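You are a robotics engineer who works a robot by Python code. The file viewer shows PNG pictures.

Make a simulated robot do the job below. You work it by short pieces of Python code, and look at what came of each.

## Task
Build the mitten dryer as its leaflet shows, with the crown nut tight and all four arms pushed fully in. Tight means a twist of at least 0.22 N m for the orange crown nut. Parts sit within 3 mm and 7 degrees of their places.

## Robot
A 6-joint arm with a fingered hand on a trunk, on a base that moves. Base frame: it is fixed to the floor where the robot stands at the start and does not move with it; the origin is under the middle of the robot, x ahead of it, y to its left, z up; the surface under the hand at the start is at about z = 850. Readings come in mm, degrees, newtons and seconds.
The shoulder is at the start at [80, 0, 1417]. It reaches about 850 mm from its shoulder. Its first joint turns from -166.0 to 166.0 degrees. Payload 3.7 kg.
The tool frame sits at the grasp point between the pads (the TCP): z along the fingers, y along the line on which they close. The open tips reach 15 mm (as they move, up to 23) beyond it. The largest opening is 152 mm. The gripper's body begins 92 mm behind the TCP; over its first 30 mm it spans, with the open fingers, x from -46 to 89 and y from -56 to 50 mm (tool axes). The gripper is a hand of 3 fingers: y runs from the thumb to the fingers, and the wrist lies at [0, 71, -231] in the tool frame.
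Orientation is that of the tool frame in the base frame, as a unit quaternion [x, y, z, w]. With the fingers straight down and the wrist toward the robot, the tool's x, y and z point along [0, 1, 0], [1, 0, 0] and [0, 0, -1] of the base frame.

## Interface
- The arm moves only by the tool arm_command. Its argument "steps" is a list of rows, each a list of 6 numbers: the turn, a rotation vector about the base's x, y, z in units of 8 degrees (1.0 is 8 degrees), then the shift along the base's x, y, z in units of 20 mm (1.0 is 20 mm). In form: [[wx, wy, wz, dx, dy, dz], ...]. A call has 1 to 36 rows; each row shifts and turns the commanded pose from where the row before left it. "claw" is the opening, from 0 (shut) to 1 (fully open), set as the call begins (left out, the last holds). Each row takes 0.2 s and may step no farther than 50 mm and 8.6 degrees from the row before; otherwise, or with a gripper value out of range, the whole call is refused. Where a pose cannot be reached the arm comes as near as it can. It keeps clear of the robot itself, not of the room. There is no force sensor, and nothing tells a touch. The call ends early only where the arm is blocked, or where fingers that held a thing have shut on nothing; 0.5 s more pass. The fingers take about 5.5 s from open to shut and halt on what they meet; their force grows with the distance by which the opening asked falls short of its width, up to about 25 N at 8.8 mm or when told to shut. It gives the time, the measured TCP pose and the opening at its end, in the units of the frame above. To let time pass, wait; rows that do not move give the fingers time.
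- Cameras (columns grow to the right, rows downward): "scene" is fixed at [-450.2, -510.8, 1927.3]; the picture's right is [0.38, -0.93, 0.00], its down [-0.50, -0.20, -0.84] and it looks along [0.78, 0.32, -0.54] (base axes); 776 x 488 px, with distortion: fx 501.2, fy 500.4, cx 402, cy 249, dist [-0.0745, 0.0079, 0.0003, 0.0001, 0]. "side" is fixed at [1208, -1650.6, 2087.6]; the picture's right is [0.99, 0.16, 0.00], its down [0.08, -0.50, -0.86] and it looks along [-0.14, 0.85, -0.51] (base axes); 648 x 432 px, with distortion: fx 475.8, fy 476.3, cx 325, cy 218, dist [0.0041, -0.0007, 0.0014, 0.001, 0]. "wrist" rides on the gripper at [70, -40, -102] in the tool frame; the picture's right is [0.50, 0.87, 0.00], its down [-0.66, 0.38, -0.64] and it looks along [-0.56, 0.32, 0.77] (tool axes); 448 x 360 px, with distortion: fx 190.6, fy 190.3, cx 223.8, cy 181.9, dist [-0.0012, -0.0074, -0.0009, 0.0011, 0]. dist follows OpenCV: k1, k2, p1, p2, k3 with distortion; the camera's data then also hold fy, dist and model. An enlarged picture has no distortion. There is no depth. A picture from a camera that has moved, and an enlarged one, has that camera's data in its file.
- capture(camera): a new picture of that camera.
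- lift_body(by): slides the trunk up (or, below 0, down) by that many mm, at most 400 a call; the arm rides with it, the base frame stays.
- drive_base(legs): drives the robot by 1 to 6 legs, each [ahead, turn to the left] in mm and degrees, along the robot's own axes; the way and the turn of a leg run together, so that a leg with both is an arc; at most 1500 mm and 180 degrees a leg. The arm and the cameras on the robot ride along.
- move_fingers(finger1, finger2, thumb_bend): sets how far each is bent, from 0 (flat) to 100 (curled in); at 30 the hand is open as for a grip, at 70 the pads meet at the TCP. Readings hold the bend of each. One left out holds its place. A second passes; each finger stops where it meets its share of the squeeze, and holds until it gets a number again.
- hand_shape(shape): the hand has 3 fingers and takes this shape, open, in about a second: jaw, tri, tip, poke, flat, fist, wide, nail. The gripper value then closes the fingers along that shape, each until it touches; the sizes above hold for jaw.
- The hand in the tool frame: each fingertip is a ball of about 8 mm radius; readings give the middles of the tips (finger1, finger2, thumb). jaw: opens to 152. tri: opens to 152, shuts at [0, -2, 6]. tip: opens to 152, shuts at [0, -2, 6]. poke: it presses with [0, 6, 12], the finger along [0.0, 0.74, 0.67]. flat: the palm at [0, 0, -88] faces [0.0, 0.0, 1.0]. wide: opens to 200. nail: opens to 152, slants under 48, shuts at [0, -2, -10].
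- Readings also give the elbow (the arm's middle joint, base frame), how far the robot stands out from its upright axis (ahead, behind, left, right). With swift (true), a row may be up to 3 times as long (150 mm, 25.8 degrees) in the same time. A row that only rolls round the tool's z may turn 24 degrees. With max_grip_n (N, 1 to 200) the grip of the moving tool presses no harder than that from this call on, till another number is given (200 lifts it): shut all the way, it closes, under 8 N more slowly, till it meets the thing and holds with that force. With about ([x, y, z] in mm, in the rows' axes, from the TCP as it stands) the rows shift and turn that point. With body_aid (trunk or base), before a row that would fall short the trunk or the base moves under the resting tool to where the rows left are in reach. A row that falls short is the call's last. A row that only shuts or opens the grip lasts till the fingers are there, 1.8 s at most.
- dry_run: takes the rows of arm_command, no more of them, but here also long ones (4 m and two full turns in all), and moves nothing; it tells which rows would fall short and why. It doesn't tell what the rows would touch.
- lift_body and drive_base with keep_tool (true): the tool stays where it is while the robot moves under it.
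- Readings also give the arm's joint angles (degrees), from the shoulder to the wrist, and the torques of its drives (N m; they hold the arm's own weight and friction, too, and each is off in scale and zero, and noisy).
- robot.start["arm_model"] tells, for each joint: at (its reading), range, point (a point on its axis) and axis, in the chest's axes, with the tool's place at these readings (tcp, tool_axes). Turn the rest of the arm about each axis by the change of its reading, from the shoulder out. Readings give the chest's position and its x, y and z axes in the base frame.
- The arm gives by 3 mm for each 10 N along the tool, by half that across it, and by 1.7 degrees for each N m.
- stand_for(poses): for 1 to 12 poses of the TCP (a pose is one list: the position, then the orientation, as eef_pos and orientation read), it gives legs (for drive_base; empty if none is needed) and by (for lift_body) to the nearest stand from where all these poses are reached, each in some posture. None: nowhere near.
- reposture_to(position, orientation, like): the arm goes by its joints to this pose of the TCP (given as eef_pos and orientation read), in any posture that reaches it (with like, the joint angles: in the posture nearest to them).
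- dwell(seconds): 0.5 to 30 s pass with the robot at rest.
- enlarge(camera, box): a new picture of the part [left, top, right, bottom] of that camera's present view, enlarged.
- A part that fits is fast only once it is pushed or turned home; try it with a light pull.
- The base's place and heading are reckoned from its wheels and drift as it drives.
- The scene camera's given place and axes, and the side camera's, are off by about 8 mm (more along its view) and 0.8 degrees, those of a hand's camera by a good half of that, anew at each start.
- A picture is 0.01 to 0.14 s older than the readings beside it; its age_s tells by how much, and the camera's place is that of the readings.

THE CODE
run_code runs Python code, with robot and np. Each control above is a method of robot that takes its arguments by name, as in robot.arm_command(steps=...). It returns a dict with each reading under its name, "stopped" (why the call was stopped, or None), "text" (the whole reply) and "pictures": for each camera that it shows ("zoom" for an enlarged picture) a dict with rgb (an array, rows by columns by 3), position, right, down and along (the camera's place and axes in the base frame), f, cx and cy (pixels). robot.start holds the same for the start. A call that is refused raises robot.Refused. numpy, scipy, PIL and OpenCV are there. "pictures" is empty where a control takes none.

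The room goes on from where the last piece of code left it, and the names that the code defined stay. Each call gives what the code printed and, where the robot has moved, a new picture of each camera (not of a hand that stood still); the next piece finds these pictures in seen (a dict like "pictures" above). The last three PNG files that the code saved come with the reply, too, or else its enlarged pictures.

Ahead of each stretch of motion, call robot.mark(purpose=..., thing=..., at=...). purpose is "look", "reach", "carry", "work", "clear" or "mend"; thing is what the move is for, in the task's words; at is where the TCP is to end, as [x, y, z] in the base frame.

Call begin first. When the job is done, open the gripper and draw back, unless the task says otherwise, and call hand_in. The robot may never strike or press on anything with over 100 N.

Request:
begin()

```text
The code runs in /workdir/runs/start0.
time_s: 0.0
eef_pos: [372.8, -468.9, 1070.3]
orientation: [0.707, 0.707, -0.001, 0.0]
width: 151.8
shape: jaw
bend: [30.0, 30.0, 30.0]
fingertips: [[73.0, 42.0, 6.9], [-73.2, 42.5, 6.1], [0.1, -83.5, 5.4]]
joint angles: [52.2, 68.7, 0.0, 23.7, -34.2, -115.2, -60.8]
joint torques: [-0.17, 17.71, 0.84, 3.17, -0.16, -0.13, -0.1]
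elbow: [281.4, -263.0, 1324.0]
trunk travel left (down, up): [-777.0, 63.0]
robot x, y, heading: [-0.2, -2.9, 0.0]
stands out: [504.0, 268.0, 304.0, 555.0]
chest position: [0.8, -1.0, 1416.9]
chest axes: [[1.0, 0.0, 0.0], [0.0, 1.0, 0.0002], [0.0, -0.0002, 1.0]]
at 0 s; pictures: scene, wrist, side
```

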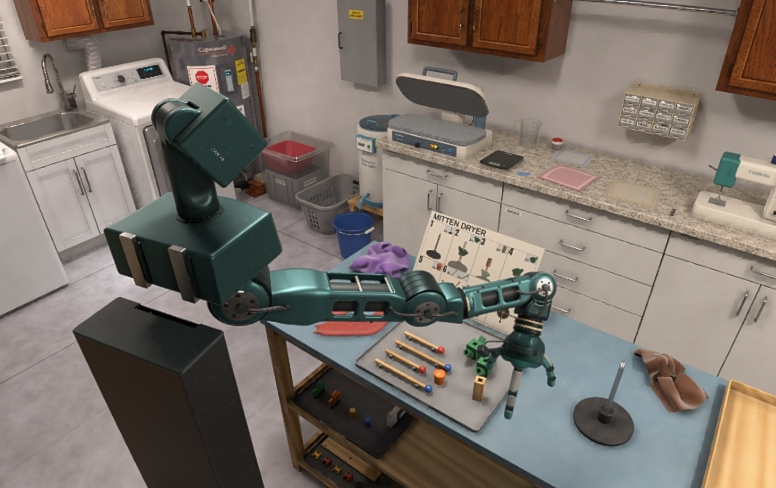

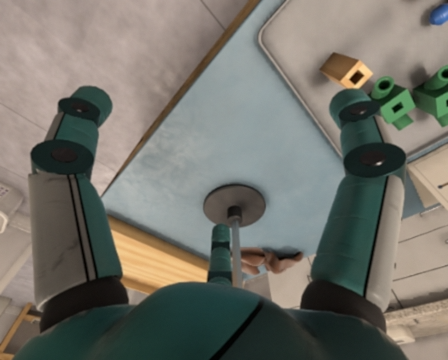

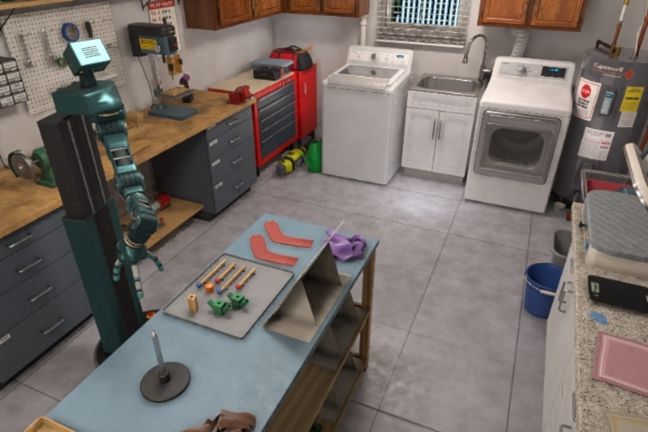

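```python
from PIL import Image
print(robot.start.keys())
print(robot.start['arm_model'])
def zoom(cam, box, name):
    r = robot.enlarge(camera=cam, box=box)
    p = r['pictures']['zoom']
    Image.fromarray(p['rgb']).save(name)
    print(name, p['rgb'].shape, {k:v for k,v in p.items() if k!='rgb'})
    return p
z1 = zoom('scene',[405,200,555,340],'z1.png')
z2 = zoom('scene',[360,315,520,425],'z2.png')
z3 = zoom('side',[170,245,280,335],'z3.png')
```

```text
dict_keys(['stopped', 'text', 'time_s', 'eef_pos', 'orientation', 'width', 'shape', 'bend', 'fingertips', 'joint angles', 'joint torques', 'elbow', 'trunk travel left (down, up)', 'robot x, y, heading', 'stands out', 'chest position', 'chest axes', 'pictures', 'arm_model'])
{'at': [52.25, 68.7, 0.0, 23.7, -34.16, -115.17, -60.78], 'range': [[-164.0, 164.0], [-66.0, 124.0], [0.0, 0.0], [2.0, 147.0], [-164.0, 164.0], [-115.0, 55.0], [-172.0, 172.0]], 'point': [[80.0, 0.3, 98.3], [80.0, 0.2, 0.1], [138.4, -75.2, -37.1], [282.5, -261.3, -91.2], [334.6, -328.6, -122.7], [443.4, -469.2, -115.2], [398.5, -469.2, -168.9]], 'axis': [[0.0, -0.0002, -1.0], [-0.7907, -0.6123, 0.0001], [0.0, 0.0, 0.0], [-0.7907, -0.6123, 0.0001], [0.6117, -0.79, 0.042], [-0.6686, -0.4879, 0.5612], [-0.6428, -0.0002, -0.766]], 'slides': [False, False, False, False, False, False, False], 'tcp': [372.7, -469.2, -345.8], 'tool_axes': [[0.0001, 1.0, -0.0003], [1.0, -0.0001, 0.0], [0.0, -0.0003, -1.0]]}
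z1.png (487, 776, 3) {'position': array([-450.2, -510.8, 1927.3]), 'right': array([ 0.375, -0.927,  0.   ]), 'down': array([-0.4983, -0.2016, -0.8433]), 'along': array([ 0.7817,  0.3162, -0.5375]), 'f': 1727.2, 'cx': 116.7, 'cy': 170.3, 'age_s': 0.017}
z2.png (487, 776, 3) {'position': array([-450.2, -510.8, 1927.3]), 'right': array([ 0.375, -0.927,  0.   ]), 'down': array([-0.4983, -0.2016, -0.8433]), 'along': array([ 0.7817,  0.3162, -0.5375]), 'f': 2173.1, 'cx': 220.5, 'cy': -287.1, 'age_s': 0.017}
z3.png (436, 648, 3) {'position': array([ 1208. , -1650.6,  2087.6]), 'right': array([0.987 , 0.1607, 0.    ]), 'down': array([ 0.0818, -0.5026, -0.8606]), 'along': array([-0.1383,  0.8495, -0.5092]), 'f': 2311.5, 'cx': 809.8, 'cy': -131.0, 'age_s': 0.031}
at 0 s; pictures: z1.png, z2.png, z3.png
```

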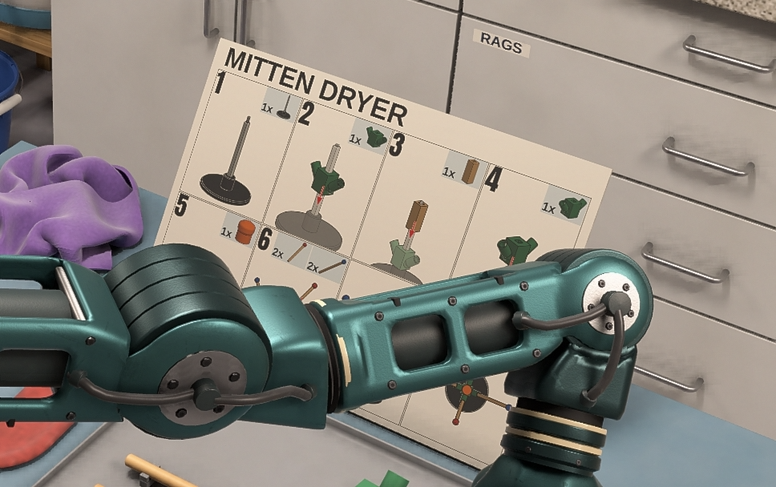

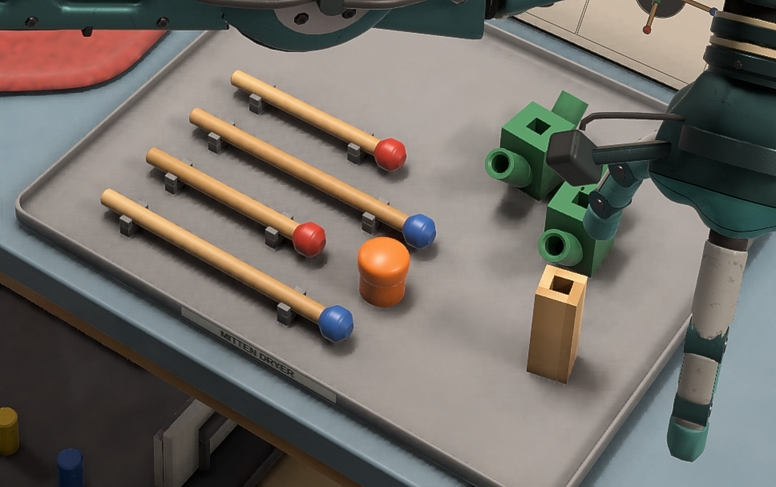

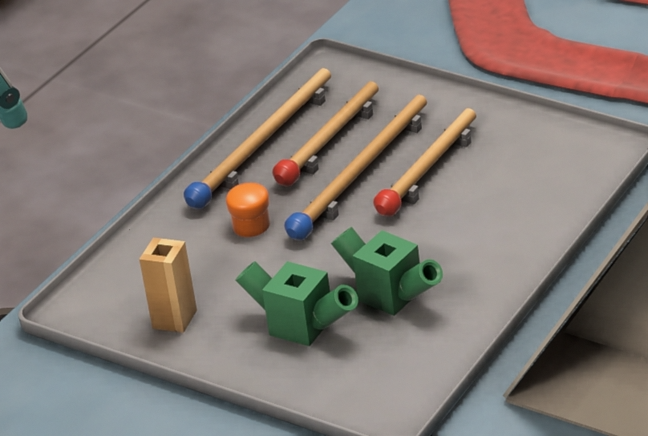

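```python
z1 = zoom('scene',[415,215,485,275],'z1.png')
z2 = zoom('scene',[470,225,550,285],'z2.png')
z3 = zoom('scene',[560,350,660,450],'z3.png')
```

```text
z1.png (487, 776, 3) {'position': array([-450.2, -510.8, 1927.3]), 'right': array([ 0.375, -0.927,  0.   ]), 'down': array([-0.4983, -0.2016, -0.8433]), 'along': array([ 0.7817,  0.3162, -0.5375]), 'f': 4058.4, 'cx': -1.6, 'cy': 276.2, 'age_s': 0.017}
z2.png (487, 776, 3) {'position': array([-450.2, -510.8, 1927.3]), 'right': array([ 0.375, -0.927,  0.   ]), 'down': array([-0.4983, -0.2016, -0.8433]), 'along': array([ 0.7817,  0.3162, -0.5375]), 'f': 4040.3, 'cx': -486.9, 'cy': 194.9, 'age_s': 0.017}
z3.png (487, 776, 3) {'position': array([-450.2, -510.8, 1927.3]), 'right': array([ 0.375, -0.927,  0.   ]), 'down': array([-0.4983, -0.2016, -0.8433]), 'along': array([ 0.7817,  0.3162, -0.5375]), 'f': 2311.2, 'cx': -594.5, 'cy': -471.4, 'age_s': 0.017}
at 0 s; pictures: z1.png, z2.png, z3.png
```

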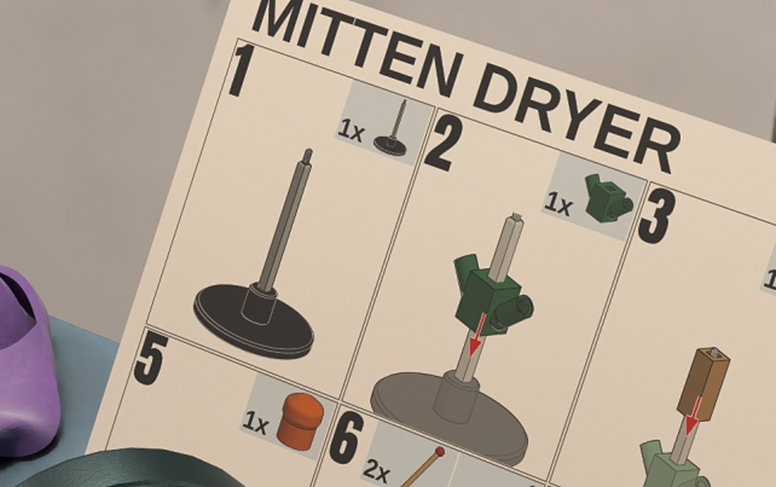

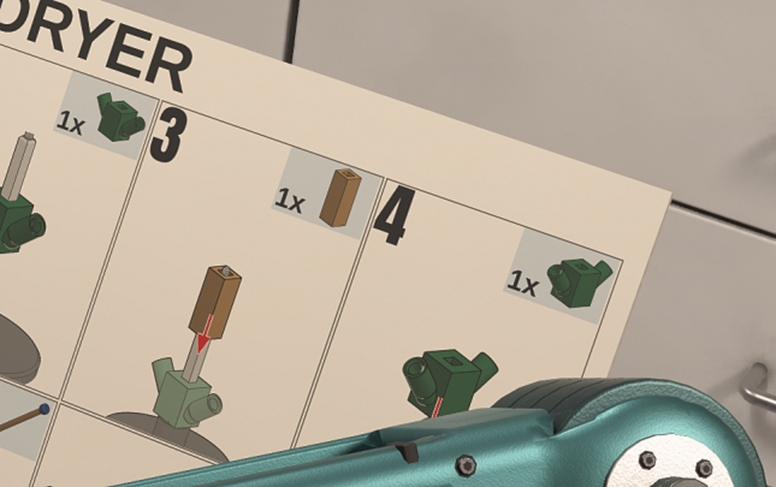

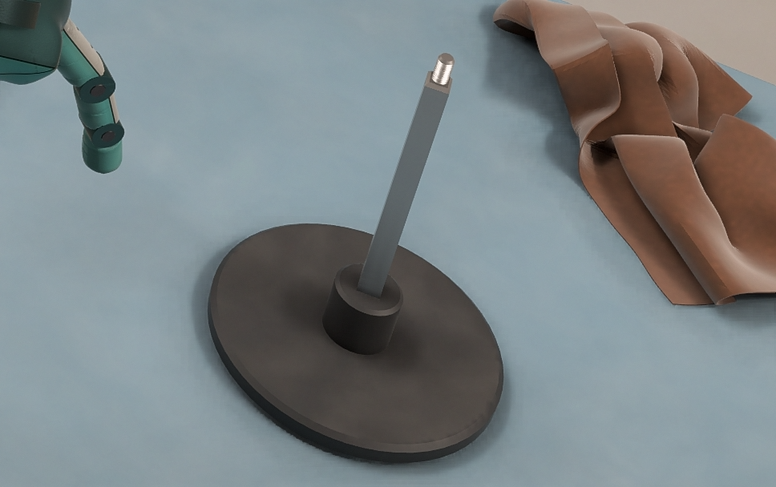

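```python
z1 = zoom('side',[125,322,205,410],'z1.png')
z2 = zoom('wrist',[300,30,448,150],'z2.png')
z3 = zoom('wrist',[180,170,300,290],'z3.png')
```

```text
z1.png (436, 648, 3) {'position': array([ 1208. , -1650.6,  2087.6]), 'right': array([0.987 , 0.1607, 0.    ]), 'down': array([ 0.0818, -0.5026, -0.8606]), 'along': array([-0.1383,  0.8495, -0.5092]), 'f': 2367.1, 'cx': 1119.5, 'cy': -515.9, 'age_s': 0.031}
z2.png (358, 448, 3) {'position': array([ 333.2, -400.1, 1173.9]), 'right': array([ 0.8662,  0.4997, -0.0022]), 'down': array([ 0.3835, -0.662 ,  0.6439]), 'along': array([ 0.3203, -0.5586, -0.7652]), 'f': 546.3, 'cx': -216.6, 'cy': 449.7, 'age_s': 0.025}
z3.png (358, 448, 3) {'position': array([ 333.2, -400.1, 1173.9]), 'right': array([ 0.8662,  0.4997, -0.0022]), 'down': array([ 0.3835, -0.662 ,  0.6439]), 'along': array([ 0.3203, -0.5586, -0.7652]), 'f': 566.6, 'cx': 175.9, 'cy': 35.4, 'age_s': 0.025}
at 0 s; pictures: z1.png, z2.png, z3.png
```

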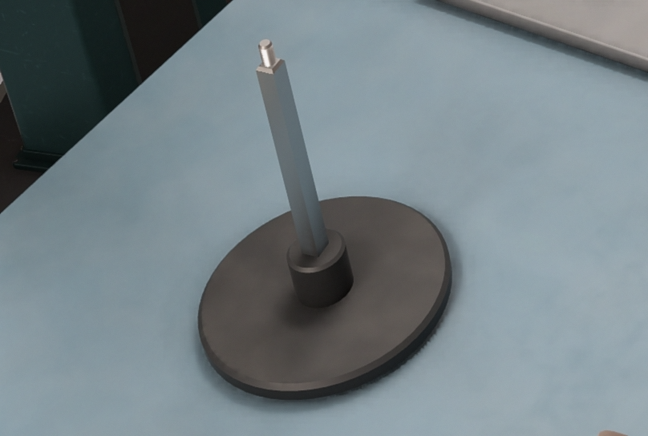

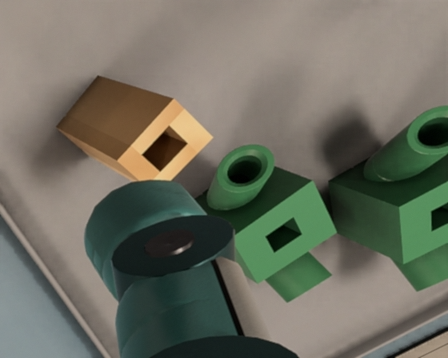

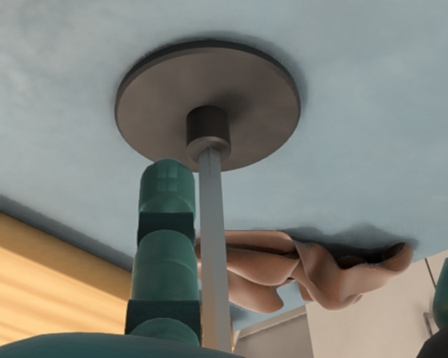

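```python
import cv2, pickle, time
from scipy.spatial.transform import Rotation as Ro
from scipy.optimize import least_squares
np.set_printoptions(precision=2, suppress=True, linewidth=160)
S0 = robot.start
for c,p in S0['pictures'].items(): print(c,{k:v for k,v in p.items() if k!='rgb'})
def ray0(p,u,v):
    d = p['along']+p['right']*(u-p['cx'])/p['f']+p['down']*(v-p['cy'])/p['f']
    return np.array(p['position']), d/np.linalg.norm(d)
def onz0(p,u,v,z):
    o,d=ray0(p,u,v); return o+d*(z-o[2])/d[2]
a=zoom('scene',[470,325,600,425],'z1.png')
b=zoom('side',[80,225,200,305],'z2.png')
c=zoom('wrist',[0,0,448,360],'z3.png')
PIC={'h0s':a,'h0d':b,'h0w':c}
```

```text
scene {'position': array([-450.2, -510.8, 1927.3]), 'right': array([ 0.38, -0.93,  0.  ]), 'down': array([-0.5 , -0.2 , -0.84]), 'along': array([ 0.78,  0.32, -0.54]), 'f': 501.2, 'cx': 402.0, 'cy': 249.0, 'fy': 500.4, 'dist': array([-0.07,  0.01,  0.  ,  0.  ,  0.  ]), 'model': 'radial', 'age_s': 0.017}
wrist {'position': array([ 333.2, -400.1, 1173.9]), 'right': array([ 0.87,  0.5 , -0.  ]), 'down': array([ 0.38, -0.66,  0.64]), 'along': array([ 0.32, -0.56, -0.77]), 'f': 190.6, 'cx': 223.8, 'cy': 181.9, 'fy': 190.3, 'dist': array([-0.  , -0.01, -0.  ,  0.  ,  0.  ]), 'model': 'radial', 'age_s': 0.025}
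side {'position': array([ 1208. , -1650.6,  2087.6]), 'right': array([0.99, 0.16, 0.  ]), 'down': array([ 0.08, -0.5 , -0.86]), 'along': array([-0.14,  0.85, -0.51]), 'f': 475.8, 'cx': 325.0, 'cy': 218.0, 'fy': 476.3, 'dist': array([ 0., -0.,  0.,  0.,  0.]), 'model': 'radial', 'age_s': 0.031}
z1.png (487, 776, 3) {'position': array([-450.2, -510.8, 1927.3]), 'right': array([ 0.38, -0.93,  0.  ]), 'down': array([-0.5 , -0.2 , -0.84]), 'along': array([ 0.78,  0.32, -0.54]), 'f': 2357.2, 'cx': -247.8, 'cy': -359.0, 'age_s': 0.017}
z2.png (436, 648, 3) {'position': array([ 1208. , -1650.6,  2087.6]), 'right': array([0.99, 0.16, 0.  ]), 'down': array([ 0.08, -0.5 , -0.86]), 'along': array([-0.14,  0.85, -0.51]), 'f': 2568.0, 'cx': 1322.6, 'cy': -34.6, 'age_s': 0.031}
z3.png (358, 448, 3) {'position': array([ 333.2, -400.1, 1173.9]), 'right': array([ 0.87,  0.5 , -0.  ]), 'down': array([ 0.38, -0.66,  0.64]), 'along': array([ 0.32, -0.56, -0.77]), 'f': 179.3, 'cx': 225.1, 'cy': 180.3, 'age_s': 0.025}
at 0 s; pictures: z1.png, z2.png, z3.png
```

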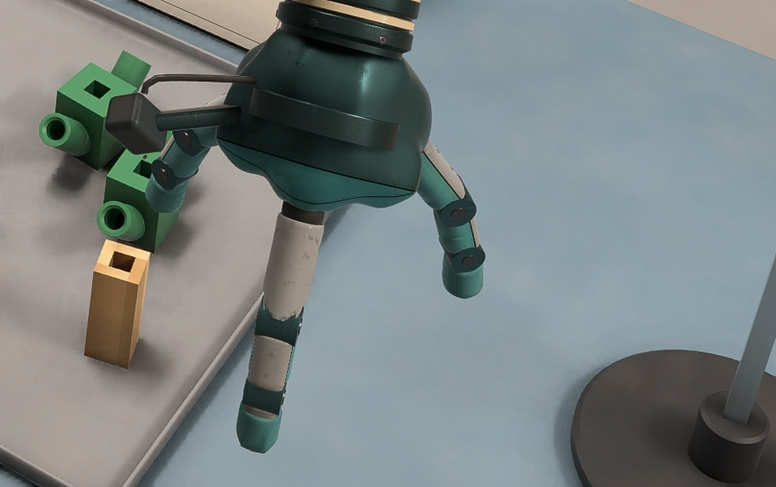

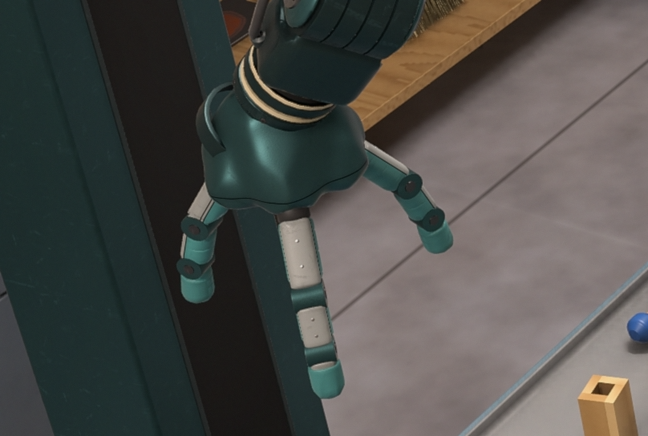

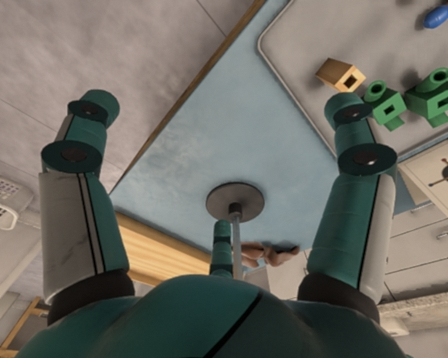

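```python
lib = r'''
import numpy as np, cv2
from PIL import Image, ImageDraw
from scipy.spatial.transform import Rotation as Ro
from scipy.optimize import least_squares
from scipy.ndimage import map_coordinates, gaussian_filter
CAL={'scene':np.zeros(6),'side':np.zeros(6),'wrist':np.zeros(6)}  # camera-frame shift (mm), turn (deg)
SZ={'scene':(776,488),'side':(648,432),'wrist':(448,360)}
def campose(p,cal=None):
    c=(cal or CAL)[p['cam']]
    R=np.stack([p['right'],p['down'],p['along']],1)
    U,_,Vt=np.linalg.svd(R); R=U@Vt
    return np.array(p['position'])+R@c[:3], R@Ro.from_rotvec(np.radians(c[3:6])).as_matrix()
def proj(p,X,cal=None):
    o,R=campose(p,cal); Y=(np.asarray(X,float)-o)@R
    return np.stack([p['cx']+p['f']*Y[...,0]/Y[...,2], p['cy']+p['f']*Y[...,1]/Y[...,2]],-1)
def ray(p,uv,cal=None):
    o,R=campose(p,cal); d=R@np.array([(uv[0]-p['cx'])/p['f'],(uv[1]-p['cy'])/p['f'],1]); return o,d/np.linalg.norm(d)
def onz(p,uv,z):
    o,d=ray(p,uv); return o+d*(z-o[2])/d[2]
def tri(*obs):
    A=np.zeros((3,3));b=np.zeros(3);rs=[ray(p,uv) for p,uv in obs]
    for o,d in rs:
        M=np.eye(3)-np.outer(d,d);A+=M;b+=M@o
    X=np.linalg.solve(A,b)
    return X,[round(float(np.linalg.norm(np.cross(X-o,d))),2) for o,d in rs]
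def grab(cam,X,mag=6,n=1):
    full=robot.capture(camera=cam); p=dict(full['pictures'][cam]); p['cam']=cam
    o,R=campose(p); Y=(np.asarray(X,float)-o)@R; x,y=Y[0]/Y[2],Y[1]/Y[2]
    k=p.get('dist',np.zeros(5)); r2=x*x+y*y; s=1+k[0]*r2+k[1]*r2*r2
    u,v=p['cx']+p['f']*x*s,p['cy']+p['f']*y*s
    W,H=SZ[cam]; w,h=W/mag,H/mag
    l=float(np.clip(u-w/2,0,W-w)); t=float(np.clip(v-h/2,0,H-h))
    box=[int(round(l)),int(round(t)),min(W,int(round(l+w))),min(H,int(round(t+h)))]
    ims=[]
    for i in range(n):
        r=robot.enlarge(camera=cam,box=box); q=dict(r['pictures']['zoom']); ims.append(q['rgb'].astype(float))
    q['rgb']=np.mean(ims,0).round().astype(np.uint8); q['cam']=cam
    return q
def view(p,name=None,c=None,half=None,s=None,lines=(),pts=(),gamma=1.0,grid=True,size=900):
    im=p['rgb'];H,W=im.shape[:2]
    if c is None: l,t,r,b=0,0,W,H
    else:
        c=np.asarray(c,float)
        if len(c)==3: c=proj(p,c)
        hx,hy=(half,half) if np.isscalar(half) else half
        l,t,r,b=int(max(0,c[0]-hx)),int(max(0,c[1]-hy)),int(min(W,c[0]+hx)),int(min(H,c[1]+hy))
    if s is None: s=max(1,int(size/max(r-l,b-t)))
    a=(255*(im[t:b,l:r]/255.)**gamma).astype(np.uint8)
    a=cv2.resize(a,None,fx=s,fy=s,interpolation=cv2.INTER_CUBIC)
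    f=lambda uv:(np.asarray(uv)-[l,t]+0.5)*s-0.5
    for L in lines:
        L=np.asarray(L,float); uv=proj(p,L) if L.shape[-1]==3 else L
        cv2.polylines(a,[(f(uv)*16).round().astype(np.int32)],False,(255,0,255),1,cv2.LINE_AA,4)
    for P in pts:
        P=np.asarray(P,float); uv=proj(p,P) if len(P)==3 else P
        cv2.circle(a,tuple(int(x) for x in (f(uv)*16).round()),28,(255,255,0),-1,cv2.LINE_AA,4)
    I=Image.fromarray(a);d=ImageDraw.Draw(I)
    if grid:
        st=10 if s>=5 else 20 if s>=2 else 50
        for u in range(-(-l//st)*st,r,st):
            x=f([u,0])[0]; d.line([x,0,x,6],fill=(255,255,0)); d.text((x-8,7),str(u),fill=(255,255,0))
            for v in range(-(-t//st)*st,b,st):
                y=f([0,v])[1]; d.point((x,y),fill=(0,255,255))
        for v in range(-(-t//st)*st,b,st):
            y=f([0,v])[1]; d.line([0,y,6,y],fill=(255,255,0)); d.text((8,y-5),str(v),fill=(255,255,0))
    if name: I.save(name); print(name,'origin',l,t,'scale',s)
    return I
def side_by(ims,name):
    W=sum(i.width for i in ims);H=max(i.height for i in ims);O=Image.new('RGB',(W,H));x=0
    for i in ims: O.paste(i,(x,0));x+=i.width
    O.save(name)
'''
open('lib.py','w').write(lib); exec(lib)
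PIC['h0s']['cam']='scene';PIC['h0d']['cam']='side';PIC['h0w']['cam']='wrist'
R0=Ro.from_quat(S0['orientation']).as_matrix()
tips=np.array(S0['eef_pos'])+np.array(S0['fingertips'])@R0.T
for k in ['h0s','h0d','h0w']: print(k,proj(PIC[k],tips))
print('spacer top',tri((PIC['h0s'],(121,261)),(PIC['h0d'],(604,389)),(PIC['h0w'],(351,79))))
r=robot.capture(camera='wrist'); print(r.keys(), r['text'])
print(repr(r['pictures']['wrist']['right'].tolist()))
```

```text
h0s [[188.53 190.68]
 [489.39 272.39]
 [284.88 423.54]]
h0d [[443.04 247.02]
 [335.68 388.03]
 [208.02 293.4 ]]
h0w [[345.79 109.65]
 [225.47 232.23]
 [104.94 111.22]]
spacer top (array([ 490.45, -358.71,  921.8 ]), [4.56, 0.33, 4.54])
dict_keys(['stopped', 'text', 'taken', 'pictures']) taken
[0.8662, 0.4997, -0.0022]
at 0 s; pictures: none, as the robot has not moved
```

```python
for cam,s in [('scene','s'),('side','d')]:
    PIC['hub0'+s]=grab(cam,[540,-320,890],6,4)
    PIC['arm0'+s]=grab(cam,[480,-160,870],6 if cam=='side' else 5.5,4)
    PIC['post0'+s]=grab(cam,[510,-680,930],5,4)
    PIC['ptop0'+s]=grab(cam,[510,-680,990],6,4)
PIC['hub0w']=grab('wrist',[540,-330,900],3.2,4)
PIC['post0w']=grab('wrist',[510,-680,930],3.2,4)
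for i in range(3): PIC['tip%d0w'%i]=grab('wrist',tips[i],4,2)
view(PIC['hub0s'],'a.png',grid=True);view(PIC['hub0d'],'b.png');view(PIC['hub0w'],'c.png')
```

```text
a.png origin 0 0 scale 1
b.png origin 0 0 scale 1
c.png origin 0 0 scale 2
at 0 s; pictures: a.png, b.png, c.png
```

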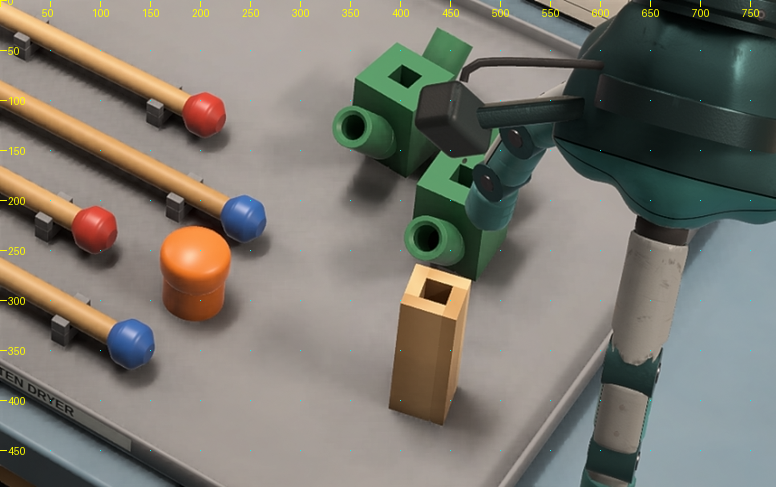

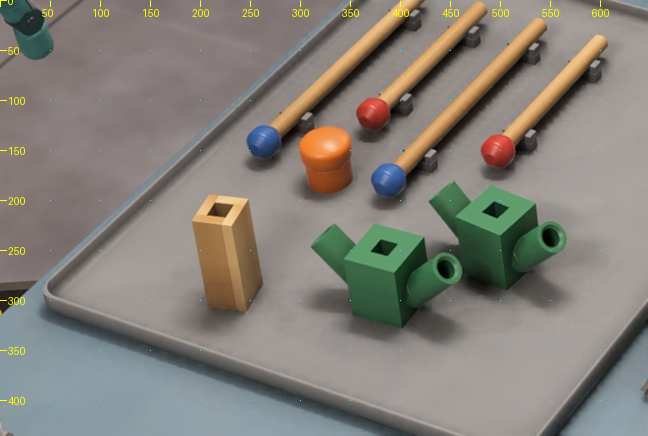

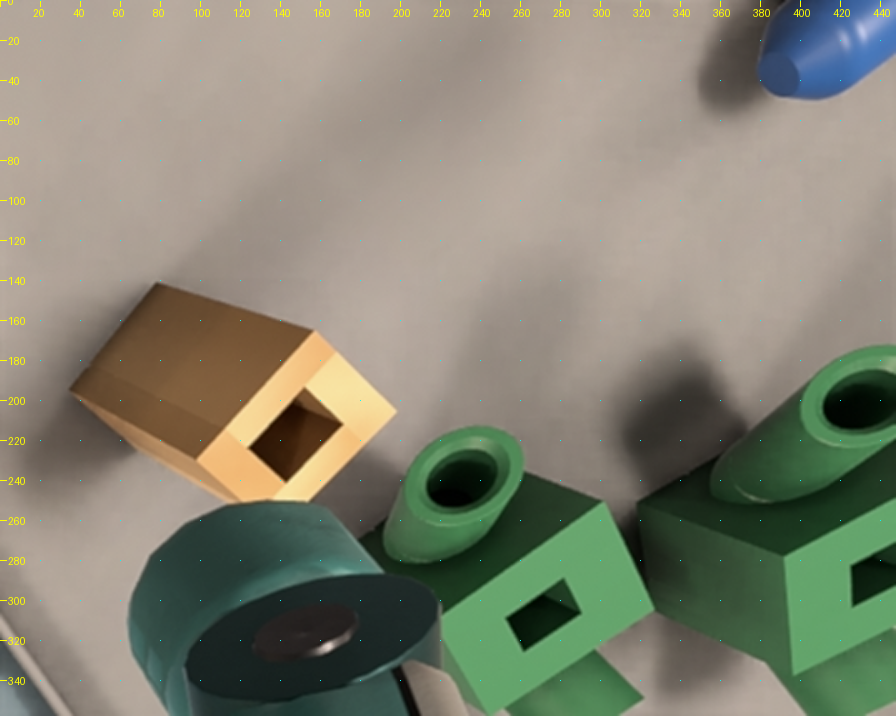

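```python
side_by([view(PIC['hub0s'],c=[410,110],half=(90,90),s=4,gamma=.7),view(PIC['hub0s'],c=[445,290],half=(70,145),s=4,gamma=.7)],'a.png')
view(PIC['hub0d'],'b.png',c=[380,255],half=(195,85),s=4,gamma=.7)
side_by([view(PIC['post0s'],c=[388,243],half=(200,243),s=2,gamma=.7),view(PIC['post0d'],c=[324,218],half=(170,218),s=2,gamma=.7)],'c.png')
```

```text
b.png origin 185 170 scale 4
at 0 s; pictures: a.png, b.png, c.png
```

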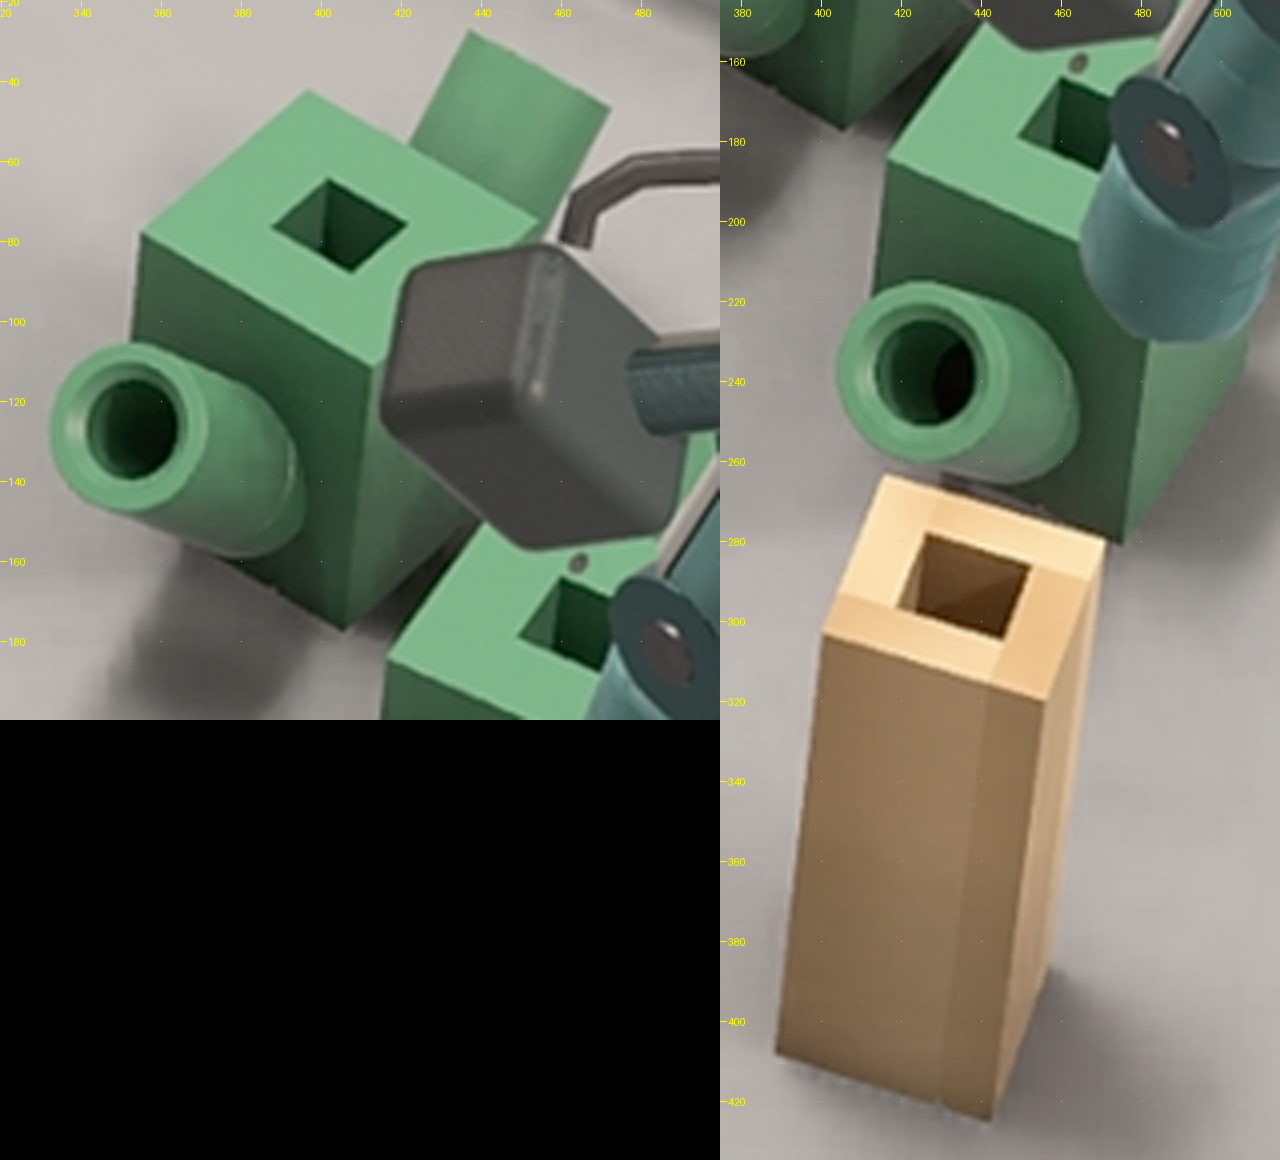

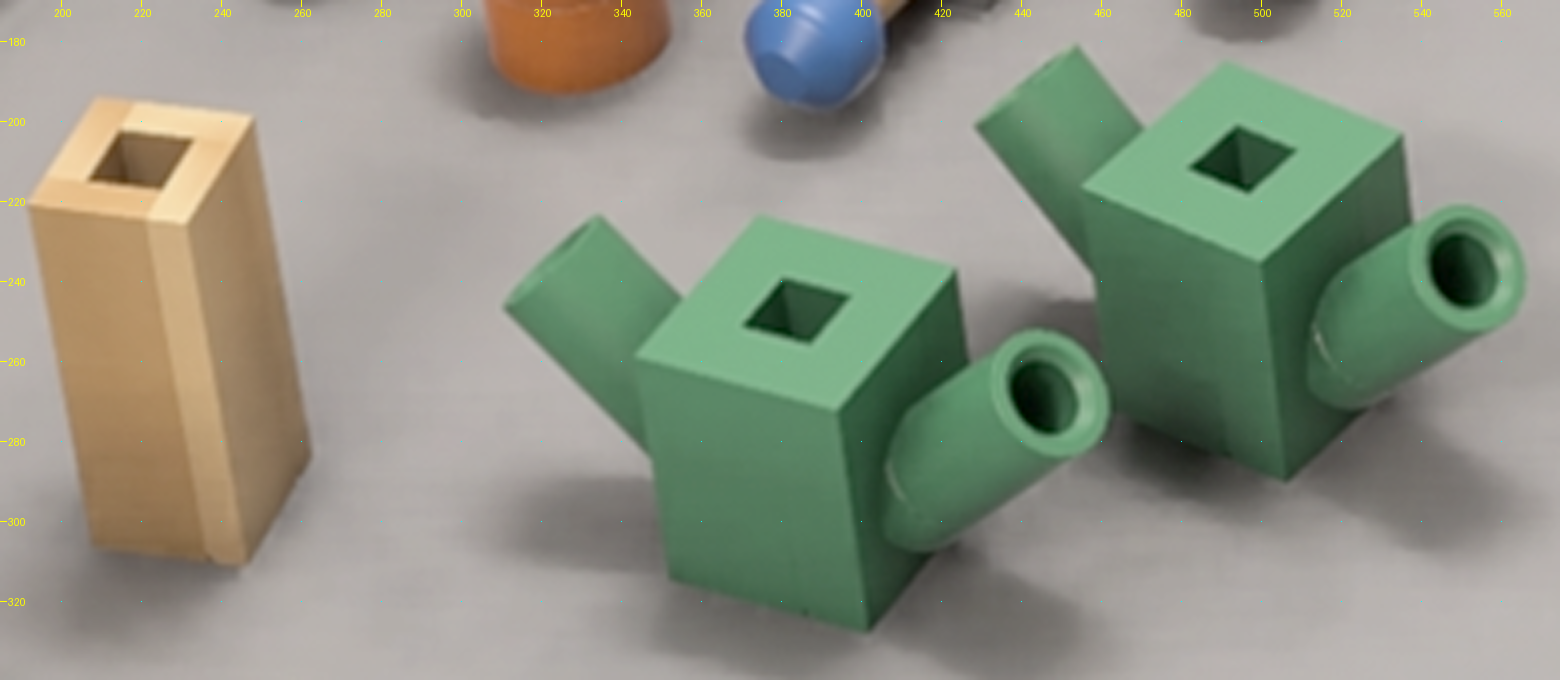

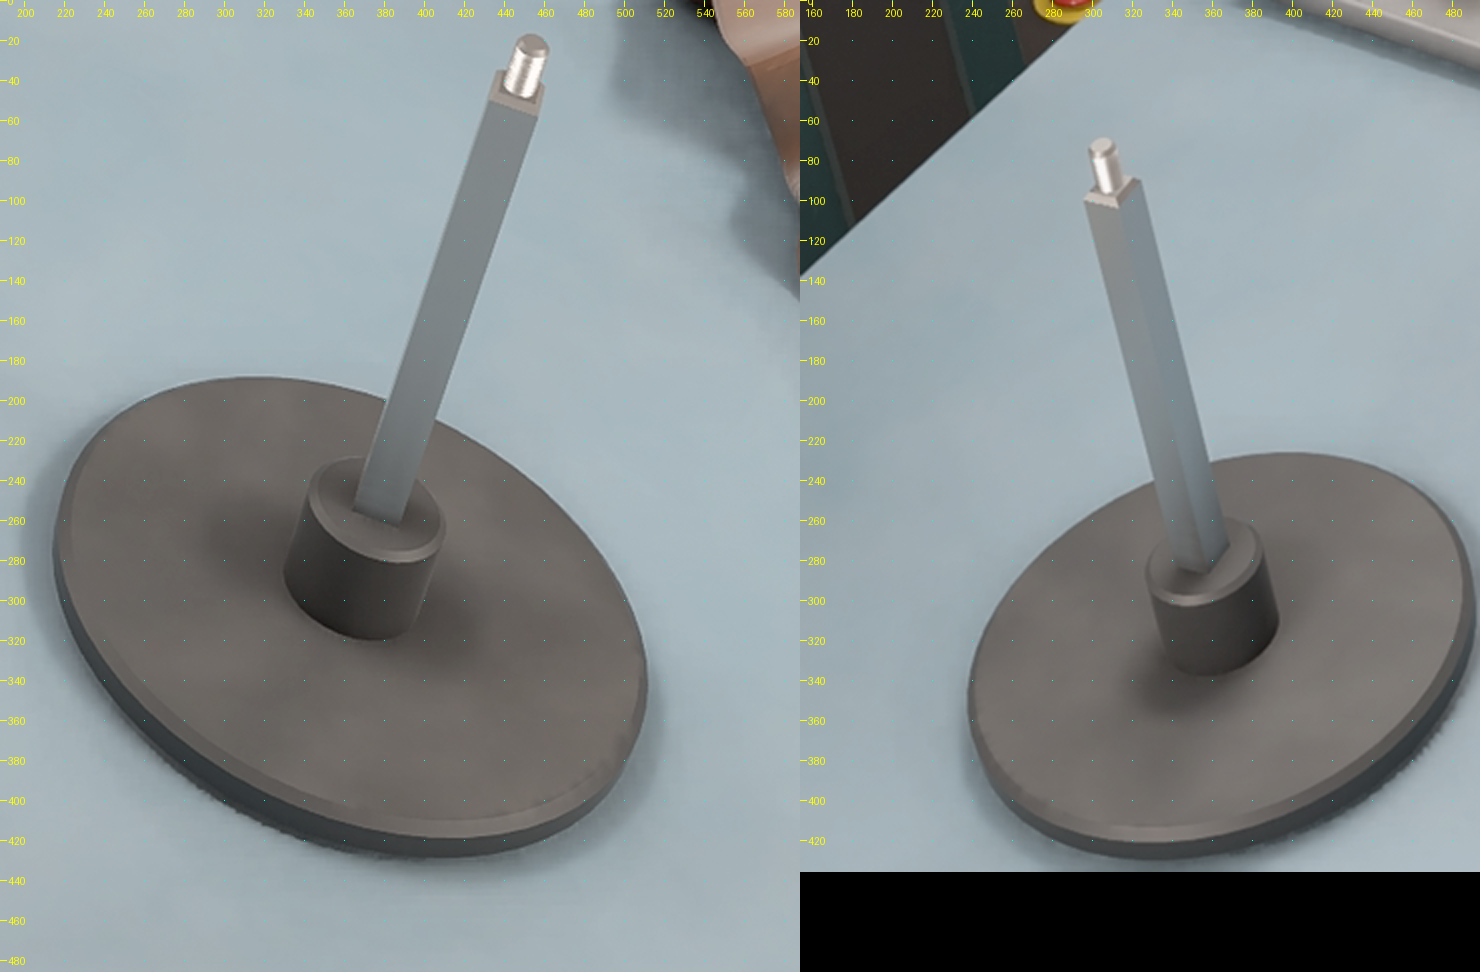

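```python
PIC['hand0s']=grab('scene',tips.mean(0)+[0,10,20],6,2)
PIC['hand0d']=grab('side',tips.mean(0)+[0,0,20],6,2)
side_by([view(PIC['hand0s'],c=proj(PIC['hand0s'],t)+[-32,0],half=(45,60),s=5,gamma=.7) for t in tips],'a.png')
side_by([view(PIC['hand0d'],c=proj(PIC['hand0d'],t)+[-10,-15],half=(45,60),s=5,gamma=.7) for t in tips],'b.png')
side_by([view(PIC['post0w'],s=2,gamma=.7)]+[view(PIC['tip%d0w'%i],s=1,gamma=.7,pts=[tips[i]]) for i in (0,2)],'c.png')
print([ (proj(PIC['hand0s'],t)+[-32-45,-60]).astype(int) for t in tips],[ (proj(PIC['hand0d'],t)+[-10-45,-15-60]).astype(int) for t in tips])
```

```text
[array([163,  99]), array([534, 200]), array([282, 386])] [array([401, 103]), array([281, 260]), array([140, 155])]
at 0 s; pictures: a.png, b.png, c.png
```

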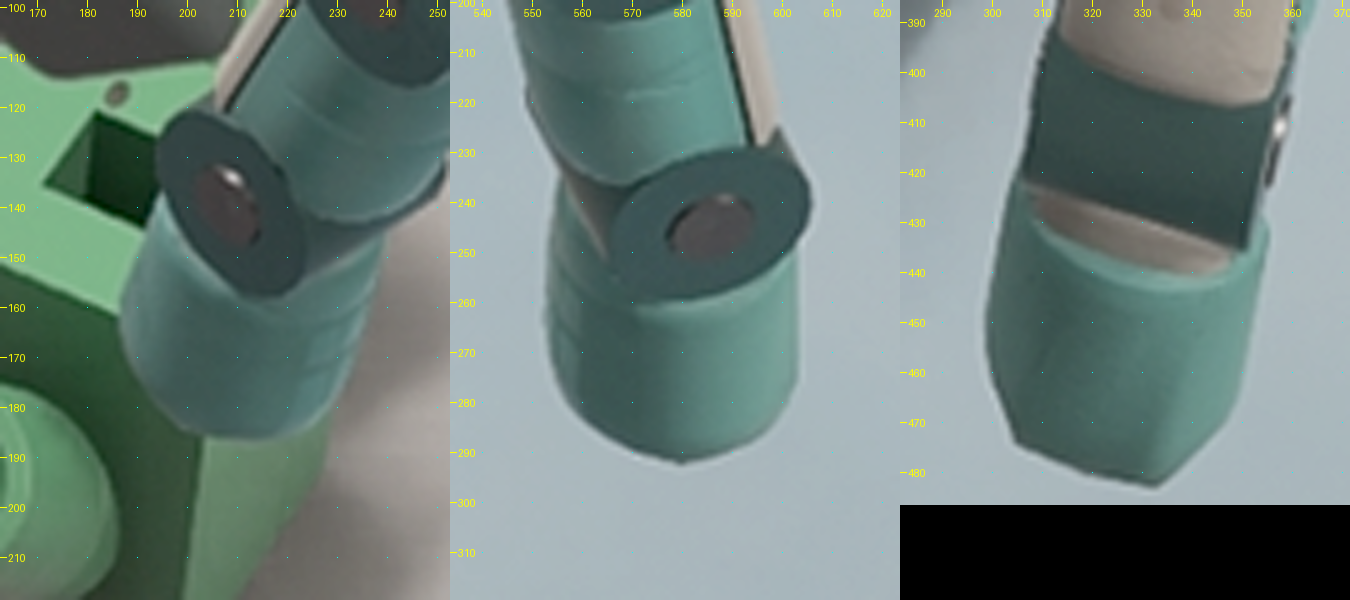

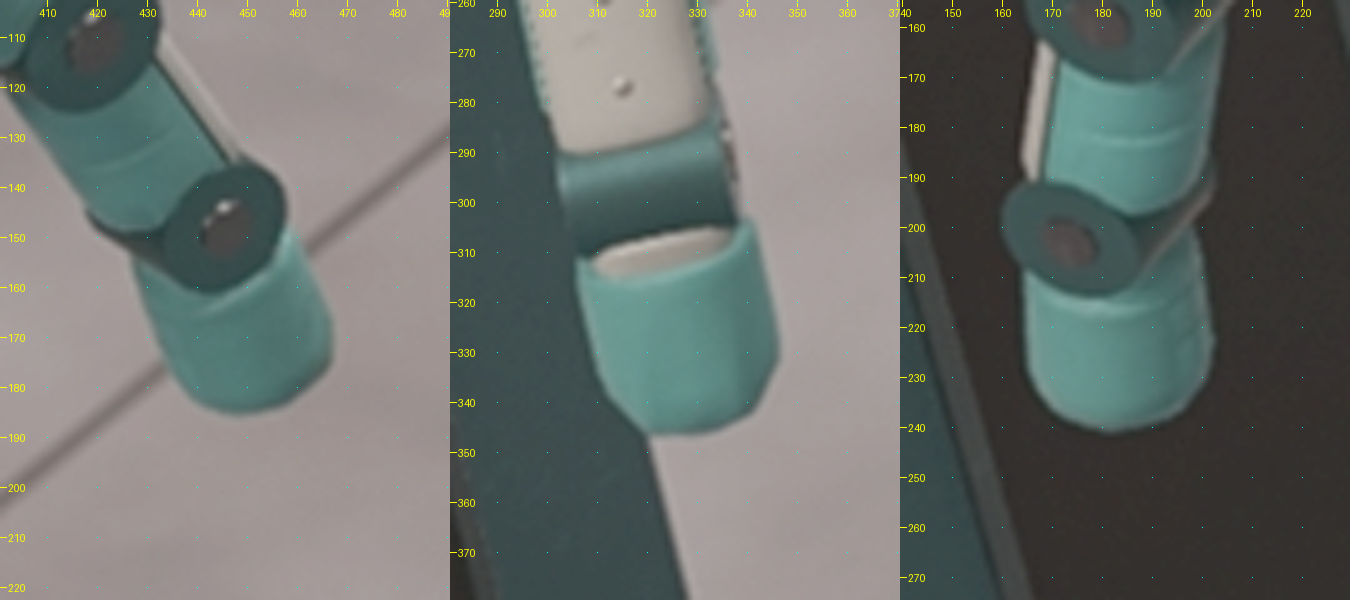

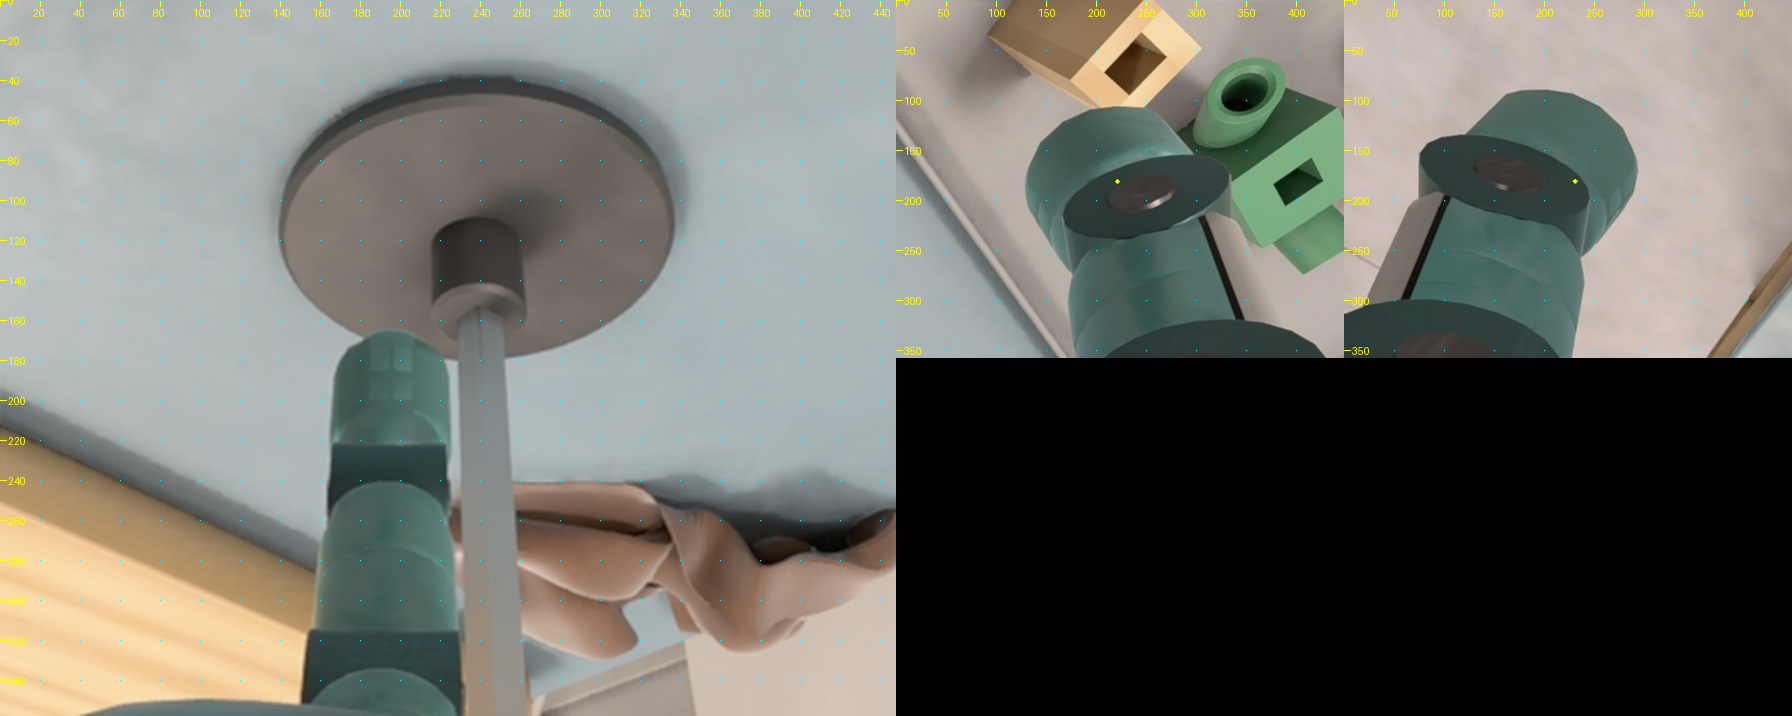

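```python
PIC['f10w']=grab('wrist',tips[0]+[0,0,35],3,2);PIC['th0w']=grab('wrist',tips[2]+[0,0,35],3,2)
side_by([view(PIC['hand0s'],c=c,half=(50,60),s=5,gamma=.7) for c in ([230,120],[580,215])]+[view(PIC['hand0d'],c=c,half=(50,60),s=5,gamma=.7) for c in ([430,130],[180,180])],'a.png')
side_by([view(PIC['f10w'],s=2,gamma=.7),view(PIC['th0w'],s=2,gamma=.7)],'b.png')
side_by([view(PIC['arm0s'],s=2,c=[340,243],half=(280,243),gamma=.8),view(PIC['arm0d'],s=2,c=[324,218],half=(220,218),gamma=.8)],'c.png')
```

```text
at 0 s; pictures: a.png, b.png, c.png
```

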